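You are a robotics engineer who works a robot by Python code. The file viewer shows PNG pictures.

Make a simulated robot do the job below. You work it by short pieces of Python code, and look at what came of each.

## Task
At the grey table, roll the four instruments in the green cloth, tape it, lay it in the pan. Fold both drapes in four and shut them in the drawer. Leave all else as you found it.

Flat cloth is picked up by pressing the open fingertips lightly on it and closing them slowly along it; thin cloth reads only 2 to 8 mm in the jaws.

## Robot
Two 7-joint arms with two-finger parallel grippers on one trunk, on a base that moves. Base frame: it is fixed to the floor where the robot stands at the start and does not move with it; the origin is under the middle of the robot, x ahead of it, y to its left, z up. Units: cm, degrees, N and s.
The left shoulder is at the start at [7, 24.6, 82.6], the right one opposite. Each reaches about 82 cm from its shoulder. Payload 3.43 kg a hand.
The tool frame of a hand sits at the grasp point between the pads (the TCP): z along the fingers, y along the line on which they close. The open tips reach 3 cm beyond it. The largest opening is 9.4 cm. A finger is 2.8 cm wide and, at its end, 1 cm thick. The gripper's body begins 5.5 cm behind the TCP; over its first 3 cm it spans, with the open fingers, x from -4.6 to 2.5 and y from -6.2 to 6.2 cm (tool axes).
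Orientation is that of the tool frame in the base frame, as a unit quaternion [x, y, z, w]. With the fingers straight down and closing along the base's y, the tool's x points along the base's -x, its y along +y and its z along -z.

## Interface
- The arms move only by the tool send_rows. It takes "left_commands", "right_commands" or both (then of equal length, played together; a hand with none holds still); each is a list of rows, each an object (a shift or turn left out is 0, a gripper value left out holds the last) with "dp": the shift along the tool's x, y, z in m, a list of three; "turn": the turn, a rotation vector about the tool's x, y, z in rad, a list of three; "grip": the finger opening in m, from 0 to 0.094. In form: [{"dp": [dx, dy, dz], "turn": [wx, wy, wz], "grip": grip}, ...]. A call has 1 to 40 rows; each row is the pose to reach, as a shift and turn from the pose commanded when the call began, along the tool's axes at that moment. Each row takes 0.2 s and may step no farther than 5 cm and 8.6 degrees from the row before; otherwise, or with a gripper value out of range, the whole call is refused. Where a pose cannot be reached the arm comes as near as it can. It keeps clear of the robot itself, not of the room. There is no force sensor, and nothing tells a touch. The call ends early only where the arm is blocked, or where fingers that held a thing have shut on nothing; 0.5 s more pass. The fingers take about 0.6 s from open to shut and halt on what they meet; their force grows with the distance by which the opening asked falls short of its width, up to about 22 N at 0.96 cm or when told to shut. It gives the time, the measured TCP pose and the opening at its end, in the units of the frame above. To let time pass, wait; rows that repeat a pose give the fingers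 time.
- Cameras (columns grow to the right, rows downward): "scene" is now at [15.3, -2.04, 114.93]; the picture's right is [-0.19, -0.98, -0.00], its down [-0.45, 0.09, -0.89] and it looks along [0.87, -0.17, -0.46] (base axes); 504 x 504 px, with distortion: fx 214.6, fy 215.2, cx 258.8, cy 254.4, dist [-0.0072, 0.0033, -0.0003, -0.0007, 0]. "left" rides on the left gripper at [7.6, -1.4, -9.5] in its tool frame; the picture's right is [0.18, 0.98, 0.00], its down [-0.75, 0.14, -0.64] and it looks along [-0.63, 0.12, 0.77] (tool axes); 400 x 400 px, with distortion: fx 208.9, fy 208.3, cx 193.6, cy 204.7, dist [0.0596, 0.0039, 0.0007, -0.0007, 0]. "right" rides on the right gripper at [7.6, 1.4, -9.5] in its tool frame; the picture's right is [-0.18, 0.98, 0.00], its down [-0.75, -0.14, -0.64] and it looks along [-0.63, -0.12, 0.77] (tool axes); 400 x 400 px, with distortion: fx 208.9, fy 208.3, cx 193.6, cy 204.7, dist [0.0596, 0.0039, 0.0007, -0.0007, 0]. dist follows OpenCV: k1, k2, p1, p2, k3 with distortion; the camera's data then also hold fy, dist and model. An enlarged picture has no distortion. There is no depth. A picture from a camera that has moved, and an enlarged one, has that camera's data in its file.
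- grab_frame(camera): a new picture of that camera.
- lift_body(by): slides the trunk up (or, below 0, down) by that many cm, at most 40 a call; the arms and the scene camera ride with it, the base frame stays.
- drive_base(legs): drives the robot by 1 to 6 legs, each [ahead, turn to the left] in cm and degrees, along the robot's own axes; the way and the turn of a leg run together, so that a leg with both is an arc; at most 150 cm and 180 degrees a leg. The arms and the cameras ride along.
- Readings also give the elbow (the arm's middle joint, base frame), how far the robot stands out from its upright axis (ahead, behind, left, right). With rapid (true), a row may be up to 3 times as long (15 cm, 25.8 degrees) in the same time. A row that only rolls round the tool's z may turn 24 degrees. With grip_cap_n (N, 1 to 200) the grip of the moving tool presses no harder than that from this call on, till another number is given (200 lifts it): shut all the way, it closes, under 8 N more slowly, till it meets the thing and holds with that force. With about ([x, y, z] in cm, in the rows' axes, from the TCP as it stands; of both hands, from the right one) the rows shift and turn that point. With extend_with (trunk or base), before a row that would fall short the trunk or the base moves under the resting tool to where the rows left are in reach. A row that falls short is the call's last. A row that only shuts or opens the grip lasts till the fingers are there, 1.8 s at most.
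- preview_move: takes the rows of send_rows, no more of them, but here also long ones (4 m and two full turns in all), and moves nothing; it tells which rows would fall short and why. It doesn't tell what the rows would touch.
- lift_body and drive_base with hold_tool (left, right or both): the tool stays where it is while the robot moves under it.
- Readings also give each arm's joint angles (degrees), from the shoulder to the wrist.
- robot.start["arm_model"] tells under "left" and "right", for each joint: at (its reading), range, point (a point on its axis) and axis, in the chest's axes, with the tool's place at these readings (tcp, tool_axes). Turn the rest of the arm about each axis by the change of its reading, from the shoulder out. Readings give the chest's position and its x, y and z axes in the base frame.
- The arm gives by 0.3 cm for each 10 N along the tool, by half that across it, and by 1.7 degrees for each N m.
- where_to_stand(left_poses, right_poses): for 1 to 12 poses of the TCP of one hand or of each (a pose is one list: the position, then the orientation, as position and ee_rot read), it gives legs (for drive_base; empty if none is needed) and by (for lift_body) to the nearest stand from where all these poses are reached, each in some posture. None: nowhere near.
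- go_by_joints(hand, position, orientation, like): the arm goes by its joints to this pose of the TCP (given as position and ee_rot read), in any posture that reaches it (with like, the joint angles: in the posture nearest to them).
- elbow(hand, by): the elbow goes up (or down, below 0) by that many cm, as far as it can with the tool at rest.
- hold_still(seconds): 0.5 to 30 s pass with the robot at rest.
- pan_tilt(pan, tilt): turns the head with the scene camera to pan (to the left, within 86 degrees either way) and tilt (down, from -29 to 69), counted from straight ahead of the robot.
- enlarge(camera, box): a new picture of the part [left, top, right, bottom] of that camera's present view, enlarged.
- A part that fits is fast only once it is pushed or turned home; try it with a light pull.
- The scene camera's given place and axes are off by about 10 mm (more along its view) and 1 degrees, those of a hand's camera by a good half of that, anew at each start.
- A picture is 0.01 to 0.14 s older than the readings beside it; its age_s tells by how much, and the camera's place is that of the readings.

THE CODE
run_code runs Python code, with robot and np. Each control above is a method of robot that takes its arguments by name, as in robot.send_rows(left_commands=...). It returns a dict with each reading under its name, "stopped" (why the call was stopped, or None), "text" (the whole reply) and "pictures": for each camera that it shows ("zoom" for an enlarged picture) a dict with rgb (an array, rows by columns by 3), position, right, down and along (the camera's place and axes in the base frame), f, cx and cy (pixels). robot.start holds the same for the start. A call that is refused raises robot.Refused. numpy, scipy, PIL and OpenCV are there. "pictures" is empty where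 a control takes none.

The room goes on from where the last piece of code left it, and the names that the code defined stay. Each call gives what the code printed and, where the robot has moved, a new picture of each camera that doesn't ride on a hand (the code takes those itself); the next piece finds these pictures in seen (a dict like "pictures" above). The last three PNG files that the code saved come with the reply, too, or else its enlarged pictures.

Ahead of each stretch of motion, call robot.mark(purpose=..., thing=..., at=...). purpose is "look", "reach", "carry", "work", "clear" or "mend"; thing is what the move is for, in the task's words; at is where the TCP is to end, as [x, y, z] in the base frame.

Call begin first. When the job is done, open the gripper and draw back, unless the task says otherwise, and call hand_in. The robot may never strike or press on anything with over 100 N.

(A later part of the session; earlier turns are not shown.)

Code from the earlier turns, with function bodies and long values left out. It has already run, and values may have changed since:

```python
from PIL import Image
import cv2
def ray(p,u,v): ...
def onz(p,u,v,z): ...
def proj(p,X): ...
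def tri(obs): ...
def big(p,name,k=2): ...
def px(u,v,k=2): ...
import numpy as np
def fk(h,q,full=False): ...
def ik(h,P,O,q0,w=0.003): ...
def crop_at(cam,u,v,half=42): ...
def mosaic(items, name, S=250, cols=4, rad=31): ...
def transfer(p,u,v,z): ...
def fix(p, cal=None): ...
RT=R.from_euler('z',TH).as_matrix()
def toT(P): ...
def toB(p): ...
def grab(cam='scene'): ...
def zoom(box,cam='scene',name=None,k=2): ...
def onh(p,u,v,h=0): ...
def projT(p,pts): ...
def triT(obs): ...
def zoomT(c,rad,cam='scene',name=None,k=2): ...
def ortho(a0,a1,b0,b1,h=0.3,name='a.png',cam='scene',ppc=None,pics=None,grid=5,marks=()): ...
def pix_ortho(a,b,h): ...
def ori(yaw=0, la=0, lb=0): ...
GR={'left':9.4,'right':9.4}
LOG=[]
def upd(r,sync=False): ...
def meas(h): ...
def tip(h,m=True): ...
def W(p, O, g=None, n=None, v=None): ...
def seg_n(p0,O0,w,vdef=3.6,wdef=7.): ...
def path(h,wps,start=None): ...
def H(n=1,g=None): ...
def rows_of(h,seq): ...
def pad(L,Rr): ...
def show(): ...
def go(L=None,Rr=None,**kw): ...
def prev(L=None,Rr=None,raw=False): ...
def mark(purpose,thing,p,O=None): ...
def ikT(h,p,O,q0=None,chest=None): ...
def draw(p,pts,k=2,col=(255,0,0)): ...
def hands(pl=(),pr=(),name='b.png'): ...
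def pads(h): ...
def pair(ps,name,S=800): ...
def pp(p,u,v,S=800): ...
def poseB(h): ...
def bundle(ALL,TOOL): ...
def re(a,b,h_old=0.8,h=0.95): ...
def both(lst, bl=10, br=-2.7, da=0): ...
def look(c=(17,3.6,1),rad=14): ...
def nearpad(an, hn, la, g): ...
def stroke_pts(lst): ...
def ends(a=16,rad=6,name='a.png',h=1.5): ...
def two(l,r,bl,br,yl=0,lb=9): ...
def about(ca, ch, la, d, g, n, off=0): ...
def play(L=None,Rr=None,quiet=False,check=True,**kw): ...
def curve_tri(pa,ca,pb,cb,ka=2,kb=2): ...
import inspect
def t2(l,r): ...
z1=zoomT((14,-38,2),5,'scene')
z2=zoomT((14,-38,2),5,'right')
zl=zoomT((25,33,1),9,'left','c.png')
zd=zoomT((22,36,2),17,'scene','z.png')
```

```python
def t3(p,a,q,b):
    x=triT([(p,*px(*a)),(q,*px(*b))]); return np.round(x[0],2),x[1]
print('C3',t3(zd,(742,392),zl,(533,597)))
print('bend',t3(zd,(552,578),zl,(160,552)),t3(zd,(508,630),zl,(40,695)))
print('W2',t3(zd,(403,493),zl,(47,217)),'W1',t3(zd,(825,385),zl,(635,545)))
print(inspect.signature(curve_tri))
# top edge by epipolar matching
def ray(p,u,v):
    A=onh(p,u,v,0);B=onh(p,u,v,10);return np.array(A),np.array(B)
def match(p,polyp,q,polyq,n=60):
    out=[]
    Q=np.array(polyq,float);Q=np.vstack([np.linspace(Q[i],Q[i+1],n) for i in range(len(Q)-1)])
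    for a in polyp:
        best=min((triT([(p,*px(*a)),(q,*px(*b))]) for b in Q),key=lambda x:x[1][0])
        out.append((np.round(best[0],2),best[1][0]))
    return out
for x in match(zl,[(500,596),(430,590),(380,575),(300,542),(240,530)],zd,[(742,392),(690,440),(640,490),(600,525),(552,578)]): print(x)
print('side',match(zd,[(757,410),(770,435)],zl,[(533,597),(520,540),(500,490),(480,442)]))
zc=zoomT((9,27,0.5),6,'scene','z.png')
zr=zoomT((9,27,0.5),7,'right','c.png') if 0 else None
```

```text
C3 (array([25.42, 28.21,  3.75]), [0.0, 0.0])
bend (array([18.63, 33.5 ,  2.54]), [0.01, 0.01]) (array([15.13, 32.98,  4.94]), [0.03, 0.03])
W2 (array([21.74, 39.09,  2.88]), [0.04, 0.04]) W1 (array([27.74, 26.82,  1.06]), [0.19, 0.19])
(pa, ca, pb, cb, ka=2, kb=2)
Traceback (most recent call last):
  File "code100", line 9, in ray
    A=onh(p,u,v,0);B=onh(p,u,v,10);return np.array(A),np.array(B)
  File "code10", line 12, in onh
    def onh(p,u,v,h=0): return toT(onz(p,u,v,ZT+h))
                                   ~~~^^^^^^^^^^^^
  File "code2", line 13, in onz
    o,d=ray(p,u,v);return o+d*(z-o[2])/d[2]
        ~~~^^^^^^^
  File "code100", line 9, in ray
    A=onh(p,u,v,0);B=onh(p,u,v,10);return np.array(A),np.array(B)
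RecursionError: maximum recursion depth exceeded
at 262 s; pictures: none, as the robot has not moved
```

```python
def ray(p,u,v):
    if 'dist' in p and p['dist'] is not None:
        K=np.array([[p['f'],0,p['cx']],[0,p.get('fy',p['f']),p['cy']],[0,0,1.]])
        x,y=cv2.undistortPoints(np.array([[[u,v]]],float),K,np.array(p['dist'],float))[0,0]
    else:
        x=(u-p['cx'])/p['f'];y=(v-p['cy'])/p.get('fy',p['f'])
    d=np.array(p['right'])*x+np.array(p['down'])*y+np.array(p['along'])
    return np.array(p['position'],float),d/np.linalg.norm(d)
print('C3',t3(zd,(742,392),zl,(533,597)))
for x in match(zl,[(500,596),(430,590),(380,575),(300,542),(240,530)],zd,[(742,392),(690,440),(640,490),(600,525),(552,578)]): print(x)
print('side',match(zd,[(757,410),(770,435)],zl,[(533,597),(520,540),(500,490),(480,442)]))
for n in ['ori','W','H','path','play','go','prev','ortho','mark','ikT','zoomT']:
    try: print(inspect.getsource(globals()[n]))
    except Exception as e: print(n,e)
zc=zoomT((9,27,0.5),6,'scene','z.png')
```

```text
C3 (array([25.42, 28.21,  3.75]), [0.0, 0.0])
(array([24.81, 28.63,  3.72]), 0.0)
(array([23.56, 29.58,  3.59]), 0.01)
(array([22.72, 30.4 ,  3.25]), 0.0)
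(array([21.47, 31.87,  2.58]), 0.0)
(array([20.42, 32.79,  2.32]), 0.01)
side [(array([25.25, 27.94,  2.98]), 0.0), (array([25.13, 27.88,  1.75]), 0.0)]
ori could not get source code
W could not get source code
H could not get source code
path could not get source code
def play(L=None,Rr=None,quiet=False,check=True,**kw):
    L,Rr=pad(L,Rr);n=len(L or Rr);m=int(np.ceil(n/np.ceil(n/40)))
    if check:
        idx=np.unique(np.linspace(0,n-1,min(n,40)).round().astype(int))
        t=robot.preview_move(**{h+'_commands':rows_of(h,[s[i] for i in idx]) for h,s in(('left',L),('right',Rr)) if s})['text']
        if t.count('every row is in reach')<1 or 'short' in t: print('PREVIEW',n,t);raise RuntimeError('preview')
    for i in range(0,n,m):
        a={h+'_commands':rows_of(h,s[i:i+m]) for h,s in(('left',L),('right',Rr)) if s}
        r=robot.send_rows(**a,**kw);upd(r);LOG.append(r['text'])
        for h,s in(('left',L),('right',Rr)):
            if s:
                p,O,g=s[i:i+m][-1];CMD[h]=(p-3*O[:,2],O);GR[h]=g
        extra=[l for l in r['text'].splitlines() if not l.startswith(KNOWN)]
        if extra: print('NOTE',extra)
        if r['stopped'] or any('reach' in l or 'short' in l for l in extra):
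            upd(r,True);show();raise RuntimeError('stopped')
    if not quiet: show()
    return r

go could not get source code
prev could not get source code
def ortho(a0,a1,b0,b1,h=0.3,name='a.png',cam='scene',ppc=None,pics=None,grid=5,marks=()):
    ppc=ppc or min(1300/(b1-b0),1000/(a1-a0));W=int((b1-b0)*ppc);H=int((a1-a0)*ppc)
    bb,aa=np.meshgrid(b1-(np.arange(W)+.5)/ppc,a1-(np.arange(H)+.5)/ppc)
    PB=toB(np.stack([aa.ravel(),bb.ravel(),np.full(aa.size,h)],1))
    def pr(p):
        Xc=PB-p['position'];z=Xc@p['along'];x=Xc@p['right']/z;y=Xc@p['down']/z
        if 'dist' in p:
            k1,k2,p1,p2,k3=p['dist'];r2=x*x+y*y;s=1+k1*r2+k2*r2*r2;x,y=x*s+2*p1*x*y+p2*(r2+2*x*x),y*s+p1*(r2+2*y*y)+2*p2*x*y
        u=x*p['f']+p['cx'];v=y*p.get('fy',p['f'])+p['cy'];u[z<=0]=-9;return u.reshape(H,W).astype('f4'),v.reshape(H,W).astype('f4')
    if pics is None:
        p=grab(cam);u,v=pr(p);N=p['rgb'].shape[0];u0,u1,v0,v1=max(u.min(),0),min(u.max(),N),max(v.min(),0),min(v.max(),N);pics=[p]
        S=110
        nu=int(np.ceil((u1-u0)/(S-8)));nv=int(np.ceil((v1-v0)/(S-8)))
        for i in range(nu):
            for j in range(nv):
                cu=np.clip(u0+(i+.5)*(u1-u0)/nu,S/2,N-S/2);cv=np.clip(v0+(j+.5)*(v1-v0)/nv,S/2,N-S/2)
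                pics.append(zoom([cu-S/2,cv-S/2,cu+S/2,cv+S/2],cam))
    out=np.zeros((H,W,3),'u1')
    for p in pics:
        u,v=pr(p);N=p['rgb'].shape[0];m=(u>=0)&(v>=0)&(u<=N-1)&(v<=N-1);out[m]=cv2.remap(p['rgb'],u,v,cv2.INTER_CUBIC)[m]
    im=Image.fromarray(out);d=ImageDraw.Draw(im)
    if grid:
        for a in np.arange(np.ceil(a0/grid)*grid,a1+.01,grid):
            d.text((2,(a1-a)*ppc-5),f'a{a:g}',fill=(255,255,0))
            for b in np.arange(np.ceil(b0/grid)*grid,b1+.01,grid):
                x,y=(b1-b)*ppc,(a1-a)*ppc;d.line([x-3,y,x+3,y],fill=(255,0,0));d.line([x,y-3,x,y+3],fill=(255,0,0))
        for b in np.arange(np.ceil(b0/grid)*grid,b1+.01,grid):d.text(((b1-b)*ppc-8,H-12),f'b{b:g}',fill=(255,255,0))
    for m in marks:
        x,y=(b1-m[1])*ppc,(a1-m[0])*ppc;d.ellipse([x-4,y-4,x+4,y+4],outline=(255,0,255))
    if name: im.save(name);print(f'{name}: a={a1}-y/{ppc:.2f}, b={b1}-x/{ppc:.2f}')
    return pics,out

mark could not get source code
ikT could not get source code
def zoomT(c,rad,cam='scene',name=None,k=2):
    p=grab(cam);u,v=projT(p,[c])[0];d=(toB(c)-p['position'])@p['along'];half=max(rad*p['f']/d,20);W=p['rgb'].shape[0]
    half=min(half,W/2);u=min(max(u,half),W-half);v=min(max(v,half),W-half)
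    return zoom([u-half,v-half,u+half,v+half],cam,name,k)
at 262 s; pictures: z.png
```

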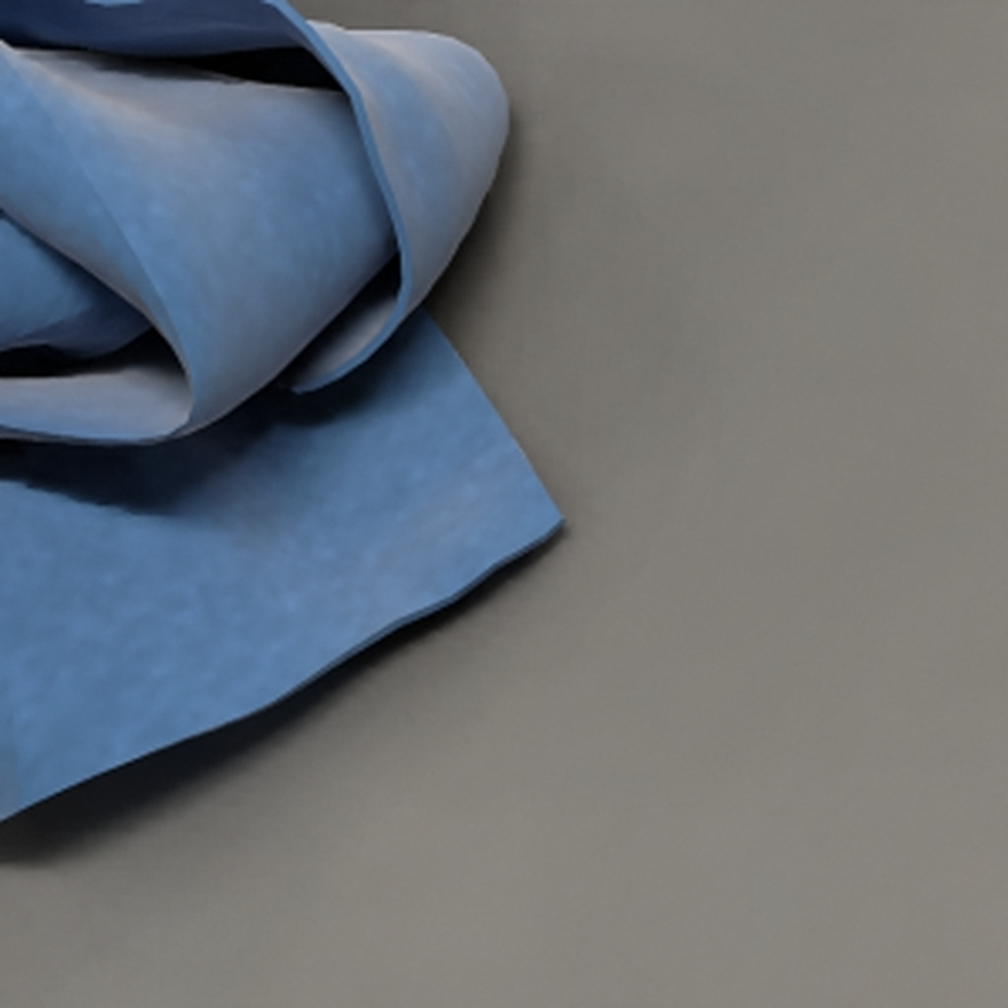

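```python
OL=ori(-216.4,0); OR=ori(39,0)
mark('reach','blue drape',(24.3,28.7,2.2),OL)
go([W((24.6,29.0,9),ori(-200,0),g=2.2,n=9),W((24.35,28.8,5.6),OL,n=4)],[W((8.5,22,9),OR,g=2.8,n=9),W((8.9,27.6,5.0),OR,n=4)])
zl=zoomT((24.5,29,3),4,'left'); zr=zoomT((9.5,28,1),4.5,'right'); pair([zl,zr],'c.png')
pl,pr=hands(name='b.png')
```

```text
PREVIEW 13 right hand would fall short: row 11, 12, 13 (row 11: joint 2 at its end (1 is at the shoulder); short by 1.4 cm and 0.0 degrees; no clear posture reaches the last pose from here; it does with the tool turned by [14.0, -5.0, 0.0] degrees about the base axes; with extend_with the robot looks for a place from which the rows are in reach)
Traceback (most recent call last):
  File "code103", line 3, in <module>
    go([W((24.6,29.0,9),ori(-200,0),g=2.2,n=9),W((24.35,28.8,5.6),OL,n=4)],[W((8.5,22,9),OR,g=2.8,n=9),W((8.9,27.6,5.0),OR,n=4)])
    ~~^^^^^^^^^^^^^^^^^^^^^^^^^^^^^^^^^^^^^^^^^^^^^^^^^^^^^^^^^^^^^^^^^^^^^^^^^^^^^^^^^^^^^^^^^^^^^^^^^^^^^^^^^^^^^^^^^^^^^^^^^^^
  File "code68", line 8, in play
    if t.count('every row is in reach')<1 or 'short' in t: print('PREVIEW',n,t);raise RuntimeError('preview')
                                                                                ^^^^^^^^^^^^^^^^^^^^^^^^^^^^^
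RuntimeError: preview
at 262 s; pictures: scene
```

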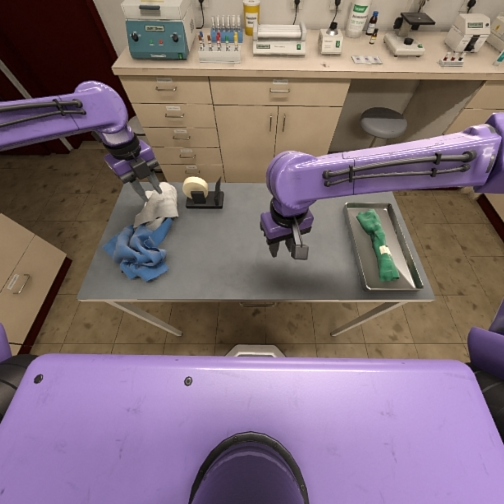

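```python
def lean(yaw,az,deg):
    # hand's body leans toward azimuth az by deg
    return ori(yaw,deg*np.cos(np.radians(az)),deg*np.sin(np.radians(az)))
print(np.round(RT.T@lean(143.6,233.6,22),2))
for d in (12,17,22,27):
    OR=lean(143.6,233.6,d); OL=ori(39,0)
    l=[W((12,32,12),ori(-20,0),g=2.8,n=14),W((8.9,27.6,5.0),OL,n=8),H(4)]
    r=[W((17,12,12),lean(110,233.6,d),g=3,n=14),W((24.3,28.7,6.5),OR,n=8),W((24.3,28.7,2.2),OR,n=4)]
    print(d,ikT('right',(24.3,28.7,2.2),OR)); prev(l,r)
```

```text
[[ 0.92 -0.35  0.15]
 [-0.38 -0.86  0.34]
 [ 0.01 -0.37 -0.93]]
12 (array([ 77.95, -23.  ,  89.96,  43.58, -81.13, -80.84, -54.29]), np.float64(5.462315682940704), array([ 2.43, -9.85, 27.09]))
26 rows: right hand would fall short: row 20, 21, 22, 23, 24, 25, 26 (row 20: joint 2 at its end (1 is at the shoulder); short by 1.2 cm and 2.0 degrees; no clear posture reaches the last pose from here; with extend_with the robot looks for a place from which the rows are in reach)
17 (array([ 77.18, -23.  ,  89.94,  43.7 , -84.45, -76.33, -55.96]), np.float64(3.964949360277844), array([ 2.36, -9.85, 26.76]))
26 rows: right hand would fall short: row 21, 22, 23, 24, 25, 26 (row 21: joint 2 at its end (1 is at the shoulder); short by 1.7 cm and 3.0 degrees; no clear posture reaches the last pose from here; it does with the base 20.0 cm ahead and 0.0 to the left and the trunk moved by -15.0; it does with the tool turned by [20.0, -22.0, 0.0] degrees about the base axes; with extend_with the robot looks for a place from which the rows are in reach)
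22 (array([ 76.29, -23.  ,  89.89,  43.72, -87.82, -71.67, -57.81]), np.float64(2.512423899720489), array([ 2.27, -9.85, 26.37]))
26 rows: right hand would fall short: row 22, 23, 24, 25, 26 (row 22: joint 2 at its end (1 is at the shoulder); short by 2.4 cm and 4.0 degrees; no clear posture reaches the last pose from here; it does with the base 10.0 cm ahead and 0.0 to the left; it does with the tool turned by [21.0, -22.0, 0.0] degrees about the base axes; with extend_with the robot looks for a place from which the rows are in reach)
27 (array([ 75.33, -23.  ,  89.71,  43.62, -91.11, -66.77, -59.91]), np.float64(1.1146630177157306), array([ 2.16, -9.85, 25.95]))
26 rows: right hand would fall short: row 22, 23, 24, 25, 26 (row 22: joint 2 at its end (1 is at the shoulder); short by 0.6 cm and 1.0 degrees; no clear posture reaches the last pose from here; it does with the base 10.0 cm ahead and 0.0 to the left; it does with the tool turned by [11.0, -11.0, 0.0] degrees about the base axes; with extend_with the robot looks for a place from which the rows are in reach)
at 262 s; pictures: scene
```

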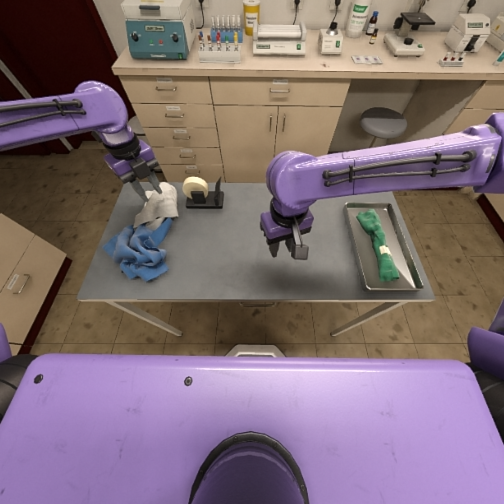

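```python
OL=ori(-216.4,0); OR=ori(39,0)
mark('reach','blue drape',(8.9,27.6,5.0),OR)
r=robot.drive_base(legs=[[0,12]],hold_tool='left'); upd(r,True); print(r['stopped']); show()
go([W((24.6,29.0,9),ori(-200,0),g=2.2,n=7),W((24.35,28.8,5.6),OL,n=4)],[W((8.0,23,9),OR,g=2.8,n=7),W((8.9,27.6,5.0),OR,n=4)])
zl=zoomT((24.5,29,3),4,'left'); zr=zoomT((9.5,28,1),4.5,'right'); pair([zl,zr],'c.png')
pl,pr=hands(name='b.png')
```

```text
None
L tip [25.99 30.06 12.96] err [0. 0. 0.] rot 0.0 grip 3.19 q [114.1, 26.7, 55.8, 74.3, -35.5, -90.3, -81.6] el [-4. 42. 42.]
R tip [ 9.53  2.92 12.13] err [0. 0. 0.] rot 0.0 grip 3.19 q [118.3, 30.7, 66.5, 120.0, -47.9, -85.0, 85.1] el [  8. -29.  44.]
t 265.1 chest [-29.26   1.28  32.44]
Traceback (most recent call last):
  File "code105", line 4, in <module>
    go([W((24.6,29.0,9),ori(-200,0),g=2.2,n=7),W((24.35,28.8,5.6),OL,n=4)],[W((8.0,23,9),OR,g=2.8,n=7),W((8.9,27.6,5.0),OR,n=4)])
    ~~^^^^^^^^^^^^^^^^^^^^^^^^^^^^^^^^^^^^^^^^^^^^^^^^^^^^^^^^^^^^^^^^^^^^^^^^^^^^^^^^^^^^^^^^^^^^^^^^^^^^^^^^^^^^^^^^^^^^^^^^^^^
  File "code68", line 11, in play
    r=robot.send_rows(**a,**kw);upd(r);LOG.append(r['text'])
Refused: row 1 steps farther than a row can; nothing moved
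at 265 s; pictures: scene
```

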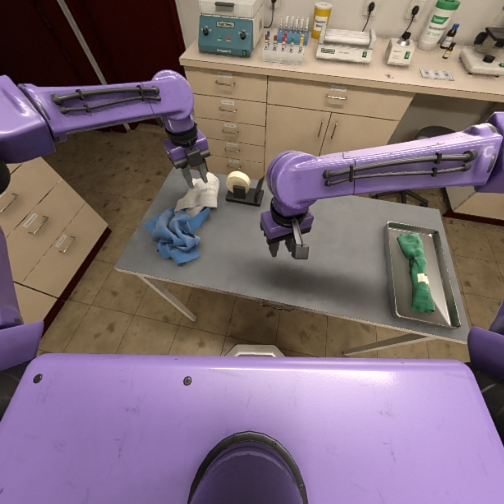

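```python
go([W((24.6,29.0,9),ori(-200,0),g=2.2,n=9),W((24.35,28.8,5.6),OL,n=4)],[W((8.0,23,9),OR,g=2.8,n=9),W((8.9,27.6,5.0),OR,n=4)])
zl=zoomT((24.5,29,3),4,'left'); zr=zoomT((9.5,28,1),4.5,'right'); pair([zl,zr],'c.png')
pl,pr=hands(name='b.png')
```

```text
L tip [24.34 28.78  5.65] err [-0.01 -0.02  0.05] rot 0.4 grip 2.29 q [99.2, 31.8, 68.5, 79.7, -52.5, -90.0, -156.1] el [-4. 44. 36.]
R tip [ 8.83 27.58  4.96] err [-0.07 -0.02 -0.04] rot 0.2 grip 2.9 q [99.8, -19.2, 68.8, 63.8, -44.8, -86.8, 75.8] el [ 6. -5. 36.]
t 268.3 chest [-29.27   1.27  32.46]
at 268 s; pictures: scene, c.png, b.png
```

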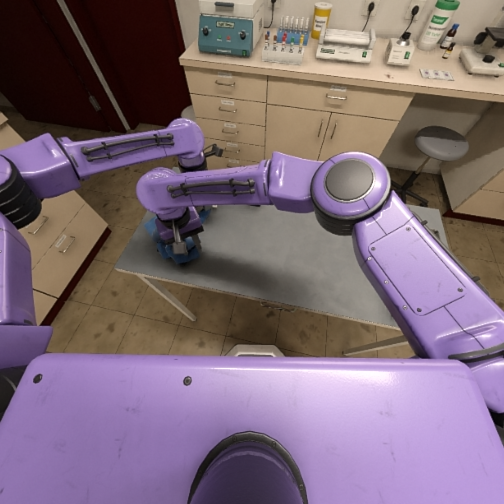

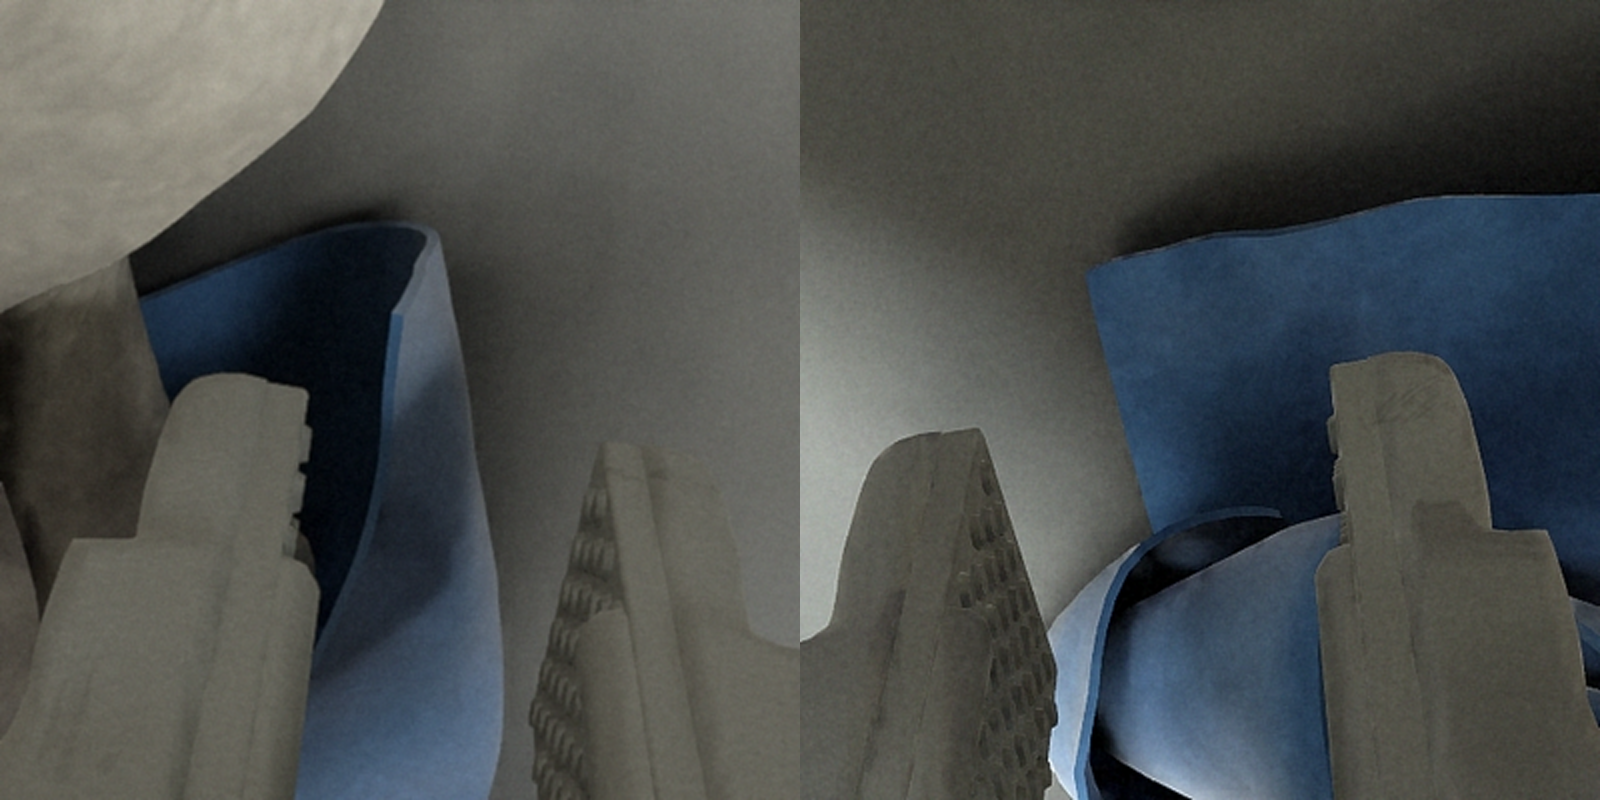

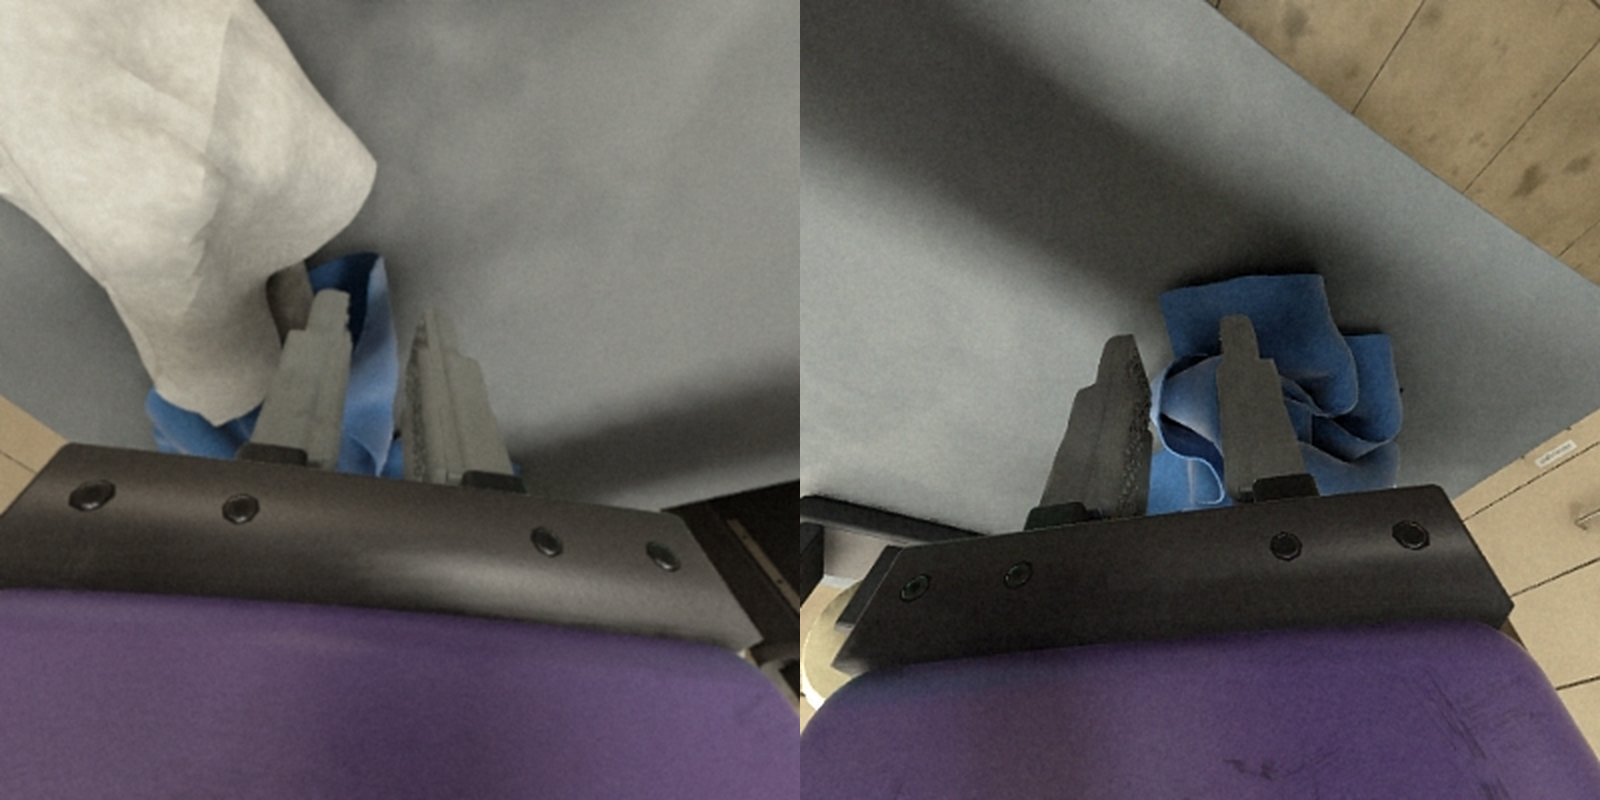

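```python
print(t3(zc,(565,520),zr,(1088-800,270)),t3(zc,(297,390),zr,(1280-800,512)))
z5=zoomT((10,29,1.5),2.0,'right'); z6=zoomT((7,36,1.5),5,'right'); pair([z5,z6],'c.png')
Image.fromarray(zd['rgb'][330:504,120:390]).resize((1620,1044),Image.LANCZOS).save('a.png')
```

```text
(array([ 9.06, 26.37,  0.11]), [0.05, 0.05]) (array([10.38, 29.56,  0.92]), [0.06, 0.06])
at 268 s; pictures: c.png, a.png
```

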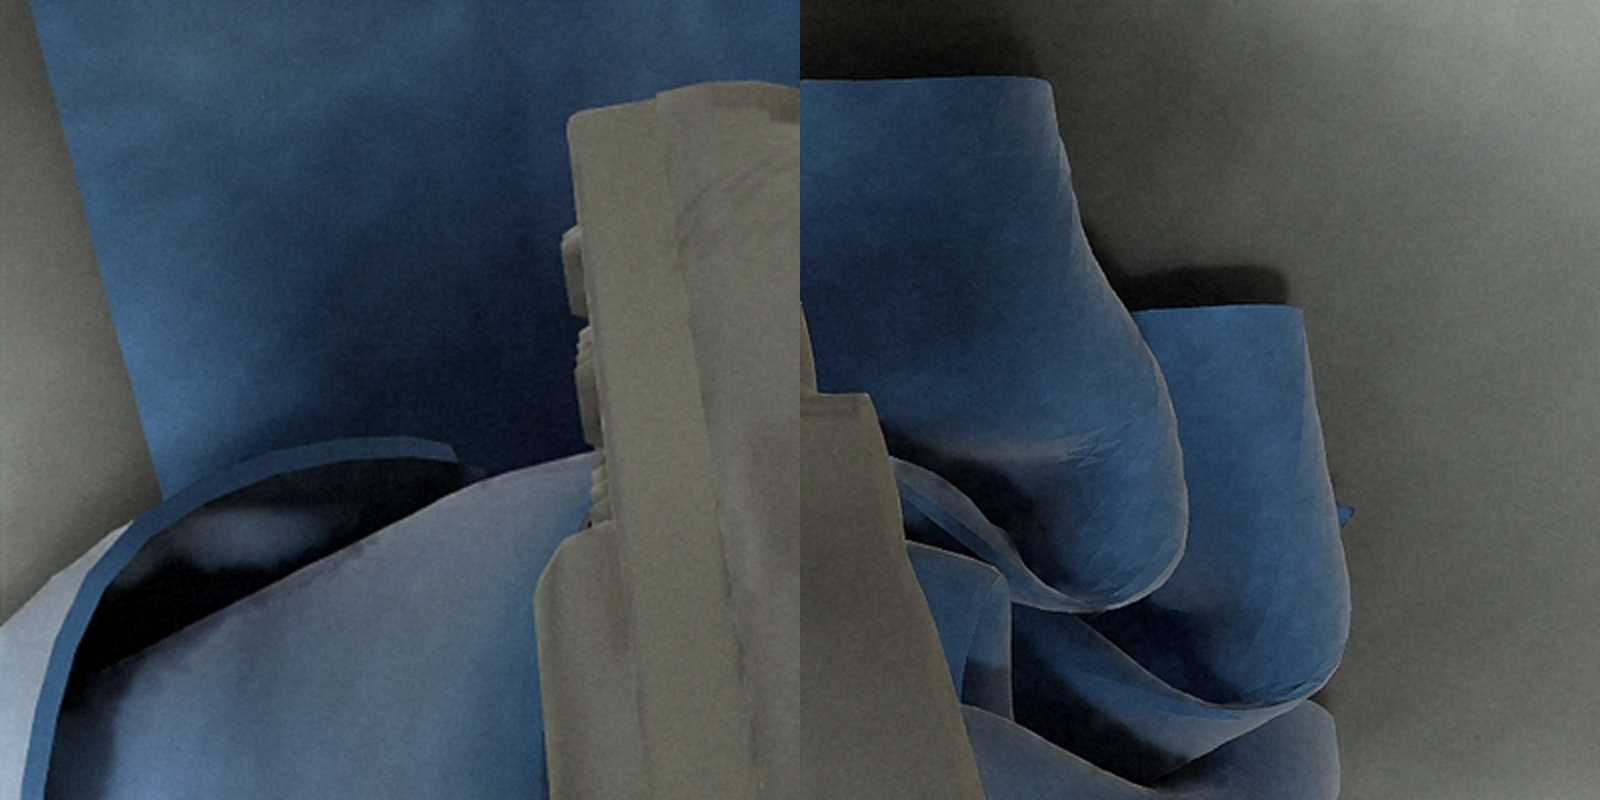

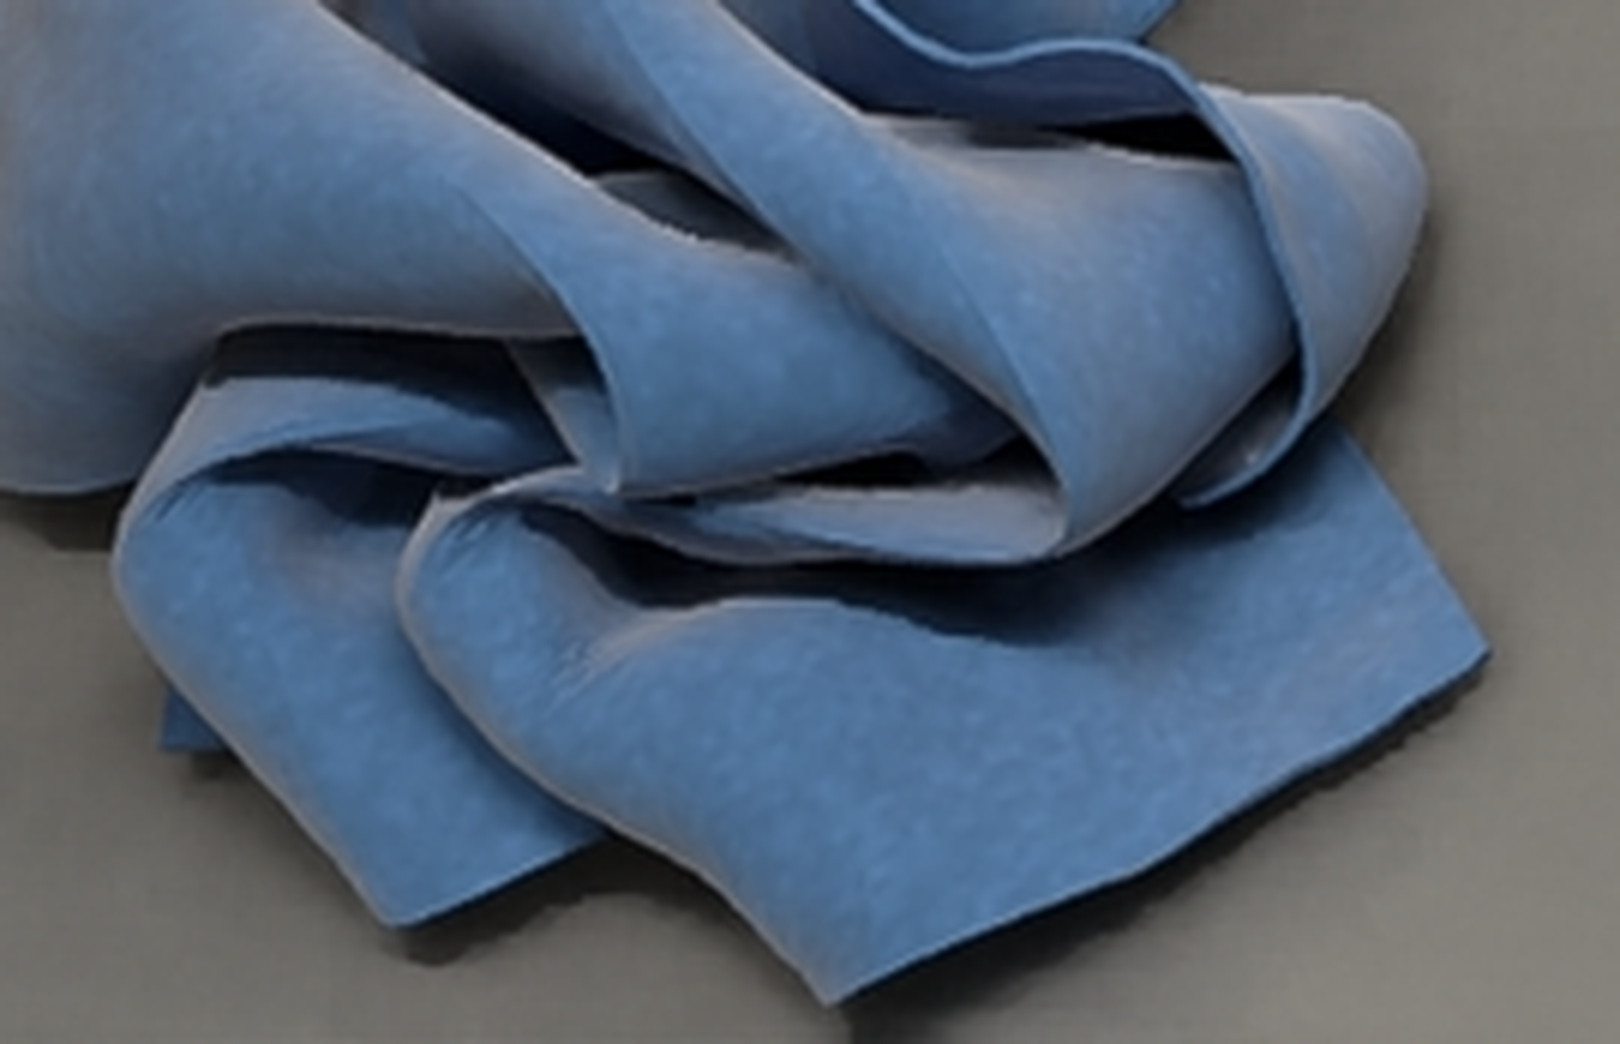

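```python
print(t3(zd,(294,908),z6,(1354-800,511)))
u,v=px(1350-800,513); X=onh(z6,u,v,0.5)
z7=zoomT(X,1.5,'right'); z5=zoomT((10.4,29.6,0.9),1.2,'right')
def en(p,g=0.6):
    q=dict(p); q['rgb']=(255*(p['rgb']/255.)**g).astype('u1'); return q
pair([en(z5),en(z7)],'c.png')
```

```text
(array([ 7.51, 39.31,  1.06]), [0.05, 0.05])
at 268 s; pictures: c.png
```

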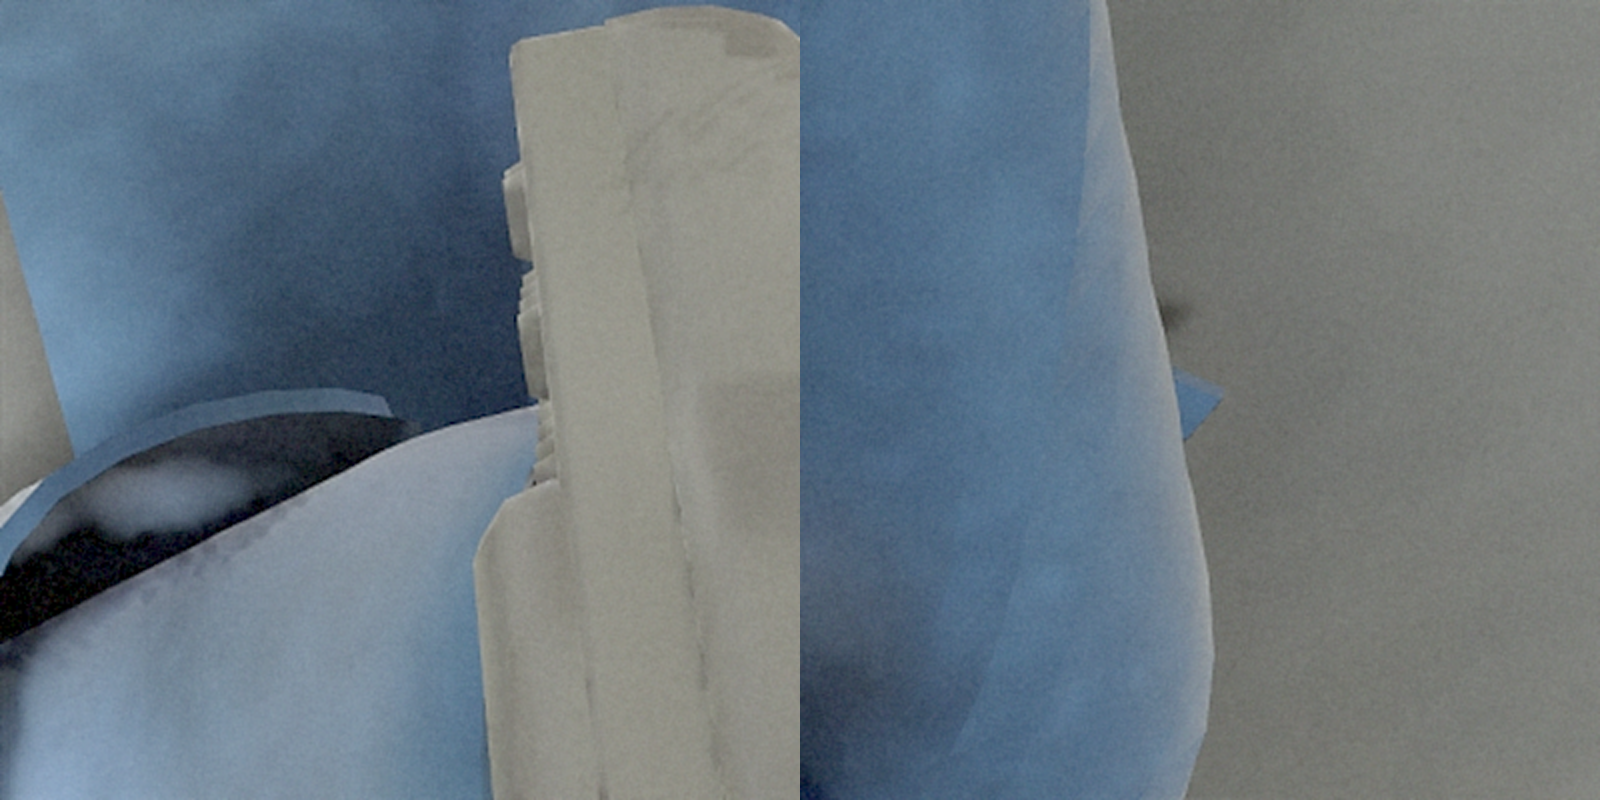

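```python
print(t3(zd,(742,392),zl,(398,315)))
e1=np.array([0.777,0.63]);e2=np.array([-0.63,0.777]);C=np.array([9.06,26.37])
def P(c,u,s,v,t,h): q=c+u*s+v*t; return (q[0],q[1],h)
OR=lean(39,309,3)
l=[W((24.4,28.65,2.1),OL,n=6),H(1),W((24.4,28.65,2.1),OL,g=0,n=7),H(3)]
r=[W(P(C,e1,0.55,e2,0.9,1.2),OR,n=4),W(P(C,e1,0.55,e2,0.9,-0.24),OR,n=3),W(P(C,e1,0.55,e2,1.6,-0.24),OR,g=0,n=8),H(2)]
go(l,r,grip_cap_n=200)
zl=zoomT(tip('left'),4,'left'); zr=zoomT(tip('right'),4.5,'right'); pair([zl,zr],'c.png')
```

```text
(array([25.5 , 28.39,  3.64]), [0.11, 0.11])
NOTE ['stopped in row 13 (right hand): the held thing left the tool; the commanded pose is now the measured one']
L tip [24.37 28.69  2.09] err [0. 0. 0.] rot 0.0 grip 0.2 q [96.2, 30.6, 67.0, 78.4, -55.9, -85.4, -157.6] el [-4. 44. 34.]
R tip [ 8.51 27.84  0.05] err [0. 0. 0.] rot 0.0 grip 0.64 q [93.1, -18.4, 67.1, 63.5, -51.6, -79.8, 73.1] el [ 6. -5. 33.]
t 278.5 chest [-29.27   1.3   32.42]
Traceback (most recent call last):
  File "code109", line 7, in <module>
    go(l,r,grip_cap_n=200)
    ~~^^^^^^^^^^^^^^^^^^^^
  File "code68", line 18, in play
    upd(r,True);show();raise RuntimeError('stopped')
                       ^^^^^^^^^^^^^^^^^^^^^^^^^^^^^
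RuntimeError: stopped
at 279 s; pictures: scene
```

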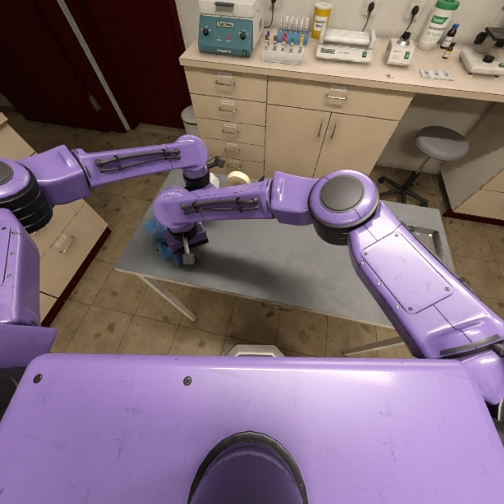

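```python
print(GR, LOG[-1])
zl=zoomT(tip('left'),4,'left'); zr=zoomT(tip('right'),4.5,'right'); pair([zl,zr],'c.png')
```

```text
{'left': 0.0, 'right': 0.0} clock: 278.5
left_position: [90.41, 12.04, 90.19]
left_ee_rot: [0.912, -0.411, 0.0, -0.002]
left_gripper_width: 0.2
left_joint angles: [96.2, 30.6, 67.0, 78.4, -55.9, -85.4, -157.6]
left_elbow: [66.1, 32.9, 119.2]
right_position: [74.78, 14.37, 88.15]
right_ee_rot: [-0.233, 0.972, 0.027, -0.003]
right_gripper_width: 0.64
right_joint angles: [93.1, -18.4, 67.1, 63.5, -51.6, -79.8, 73.1]
right_elbow: [65.7, -17.0, 117.8]
left joints allow a turn about the tool's z of: [20.0, -360.0]
right joints allow a turn about the tool's z of: [80.0, -250.0]
trunk travel left (down, up): [-75.5, 8.5]
robot x, y, heading: [32.21, -3.51, -0.9]
stands out: [67.0, 27.0, 45.0, 32.0]
chest position: [32.25, -3.58, 117.52]
chest axes: [[0.9999, -0.0155, -0.0001], [0.0155, 0.9999, -0.0002], [0.0001, 0.0002, 1.0]]
head pan, tilt: [0.0, 61.9]
stopped in row 13 (right hand): the held thing left the tool; the commanded pose is now the measured one
at 279 s; pictures: c.png
```

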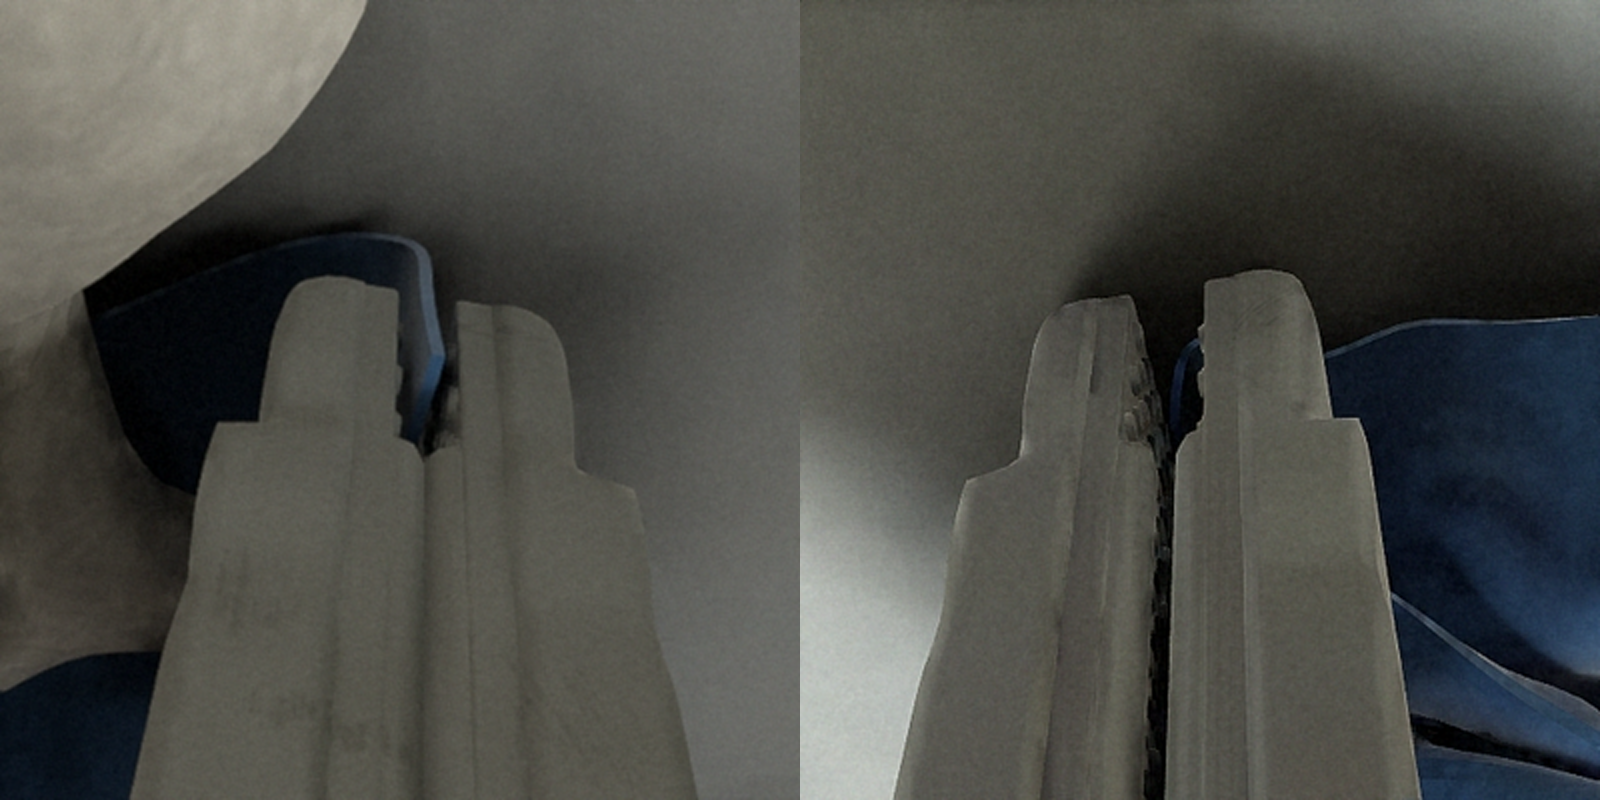

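```python
GR['left']=0.2;GR['right']=0.6
go([H(4,g=0)],[W((8.42,27.95,-0.15),OR,g=0,n=2),H(2)],grip_cap_n=200)
zl=zoomT(tip('left'),4,'left'); zr=zoomT(tip('right'),4.5,'right'); pair([zl,zr],'c.png')
```

```text
L tip [24.46 28.59  2.1 ] err [ 0.08 -0.1   0.01] rot 0.1 grip 0.2 q [96.1, 30.3, 67.0, 78.0, -55.8, -85.3, -157.7] el [-4. 44. 34.]
R tip [ 8.51 27.91  0.05] err [ 0.09 -0.04  0.2 ] rot 0.1 grip 0.2 q [92.9, -19.0, 67.0, 62.4, -51.0, -80.5, 72.9] el [ 6. -5. 33.]
t 280.7 chest [-29.3    1.24  32.43]
at 281 s; pictures: scene, c.png
```

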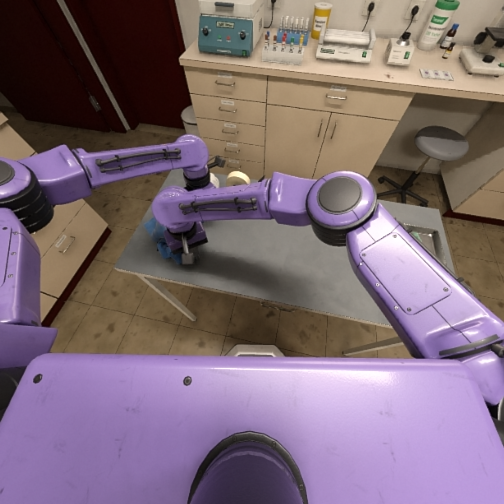

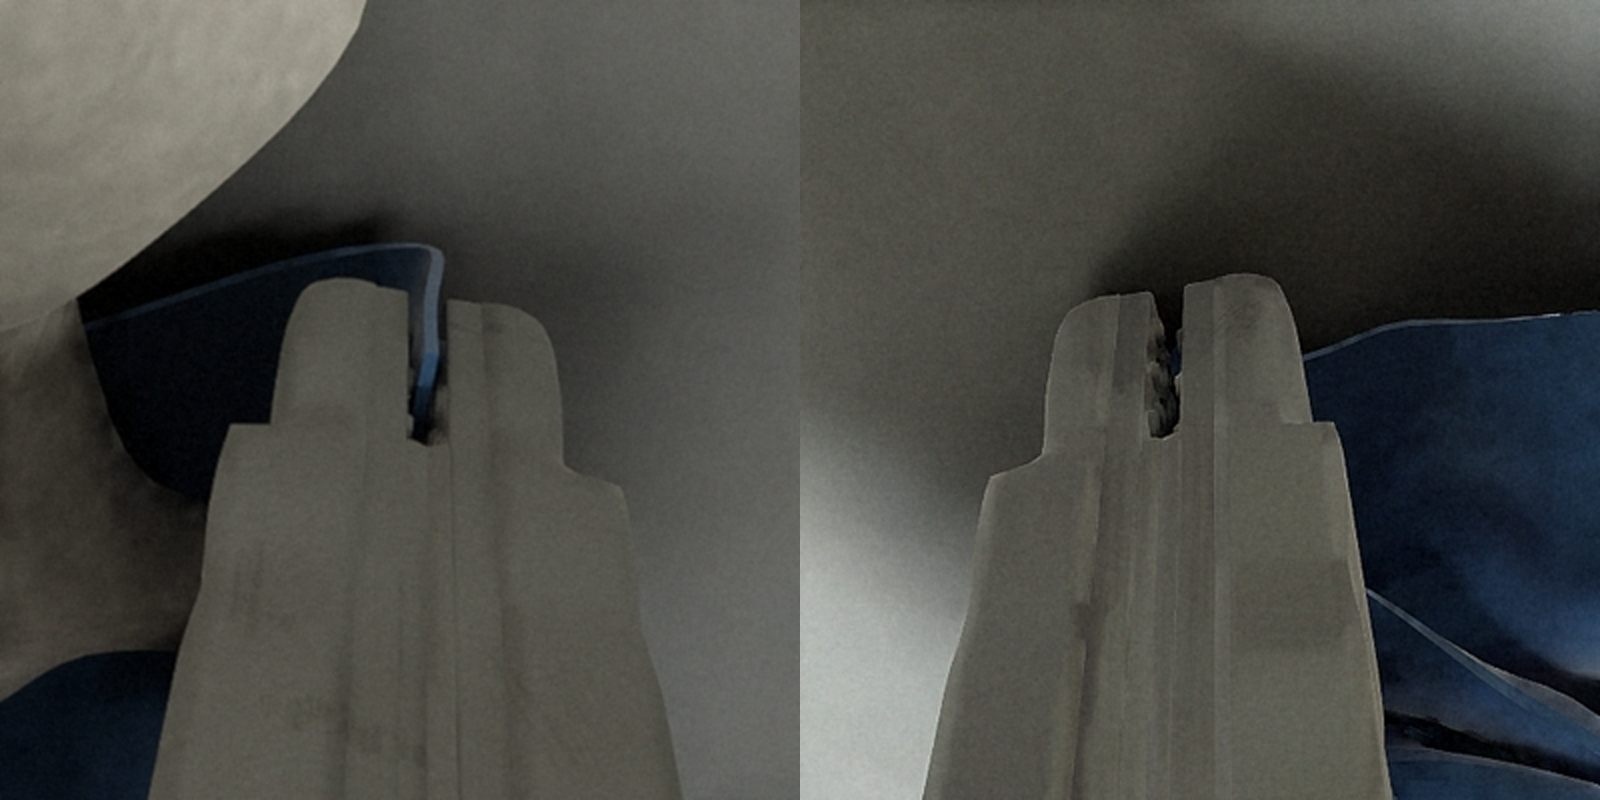

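```python
mark('carry','blue drape',(16,17,6),ori(-120,0))
l=[W((23,28,3.2),ori(-205,0),n=4),W((19.5,25,4),ori(-165,0),n=6),W((16.5,17,6),ori(-120,0),n=8)]
r=[W((8.5,24,2.0),ori(45,0),n=4),W((10,11,3.5),ori(65,0),n=6),W((14,-8,6),ori(85,0),n=8)]
go(l,r)
p=grab('scene'); Image.fromarray(p['rgb'][120:380,80:400]).resize((1280,1040),Image.LANCZOS).save('a.png')
pl,pr=hands(name='b.png')
```

```text
L tip [16.62 16.97  5.95] err [ 0.12 -0.03 -0.05] rot 0.2 grip 0.2 q [117.1, 19.4, 51.4, 99.3, -46.4, -70.6, -46.9] el [-3. 39. 44.]
R tip [14.   -8.04  5.97] err [ 0.   -0.04 -0.03] rot 0.4 grip 0.2 q [107.0, 53.6, 64.1, 124.1, -62.4, -88.4, 20.2] el [  5. -39.  37.]
t 284.9 chest [-29.26   1.28  32.47]
at 285 s; pictures: scene, a.png, b.png
```

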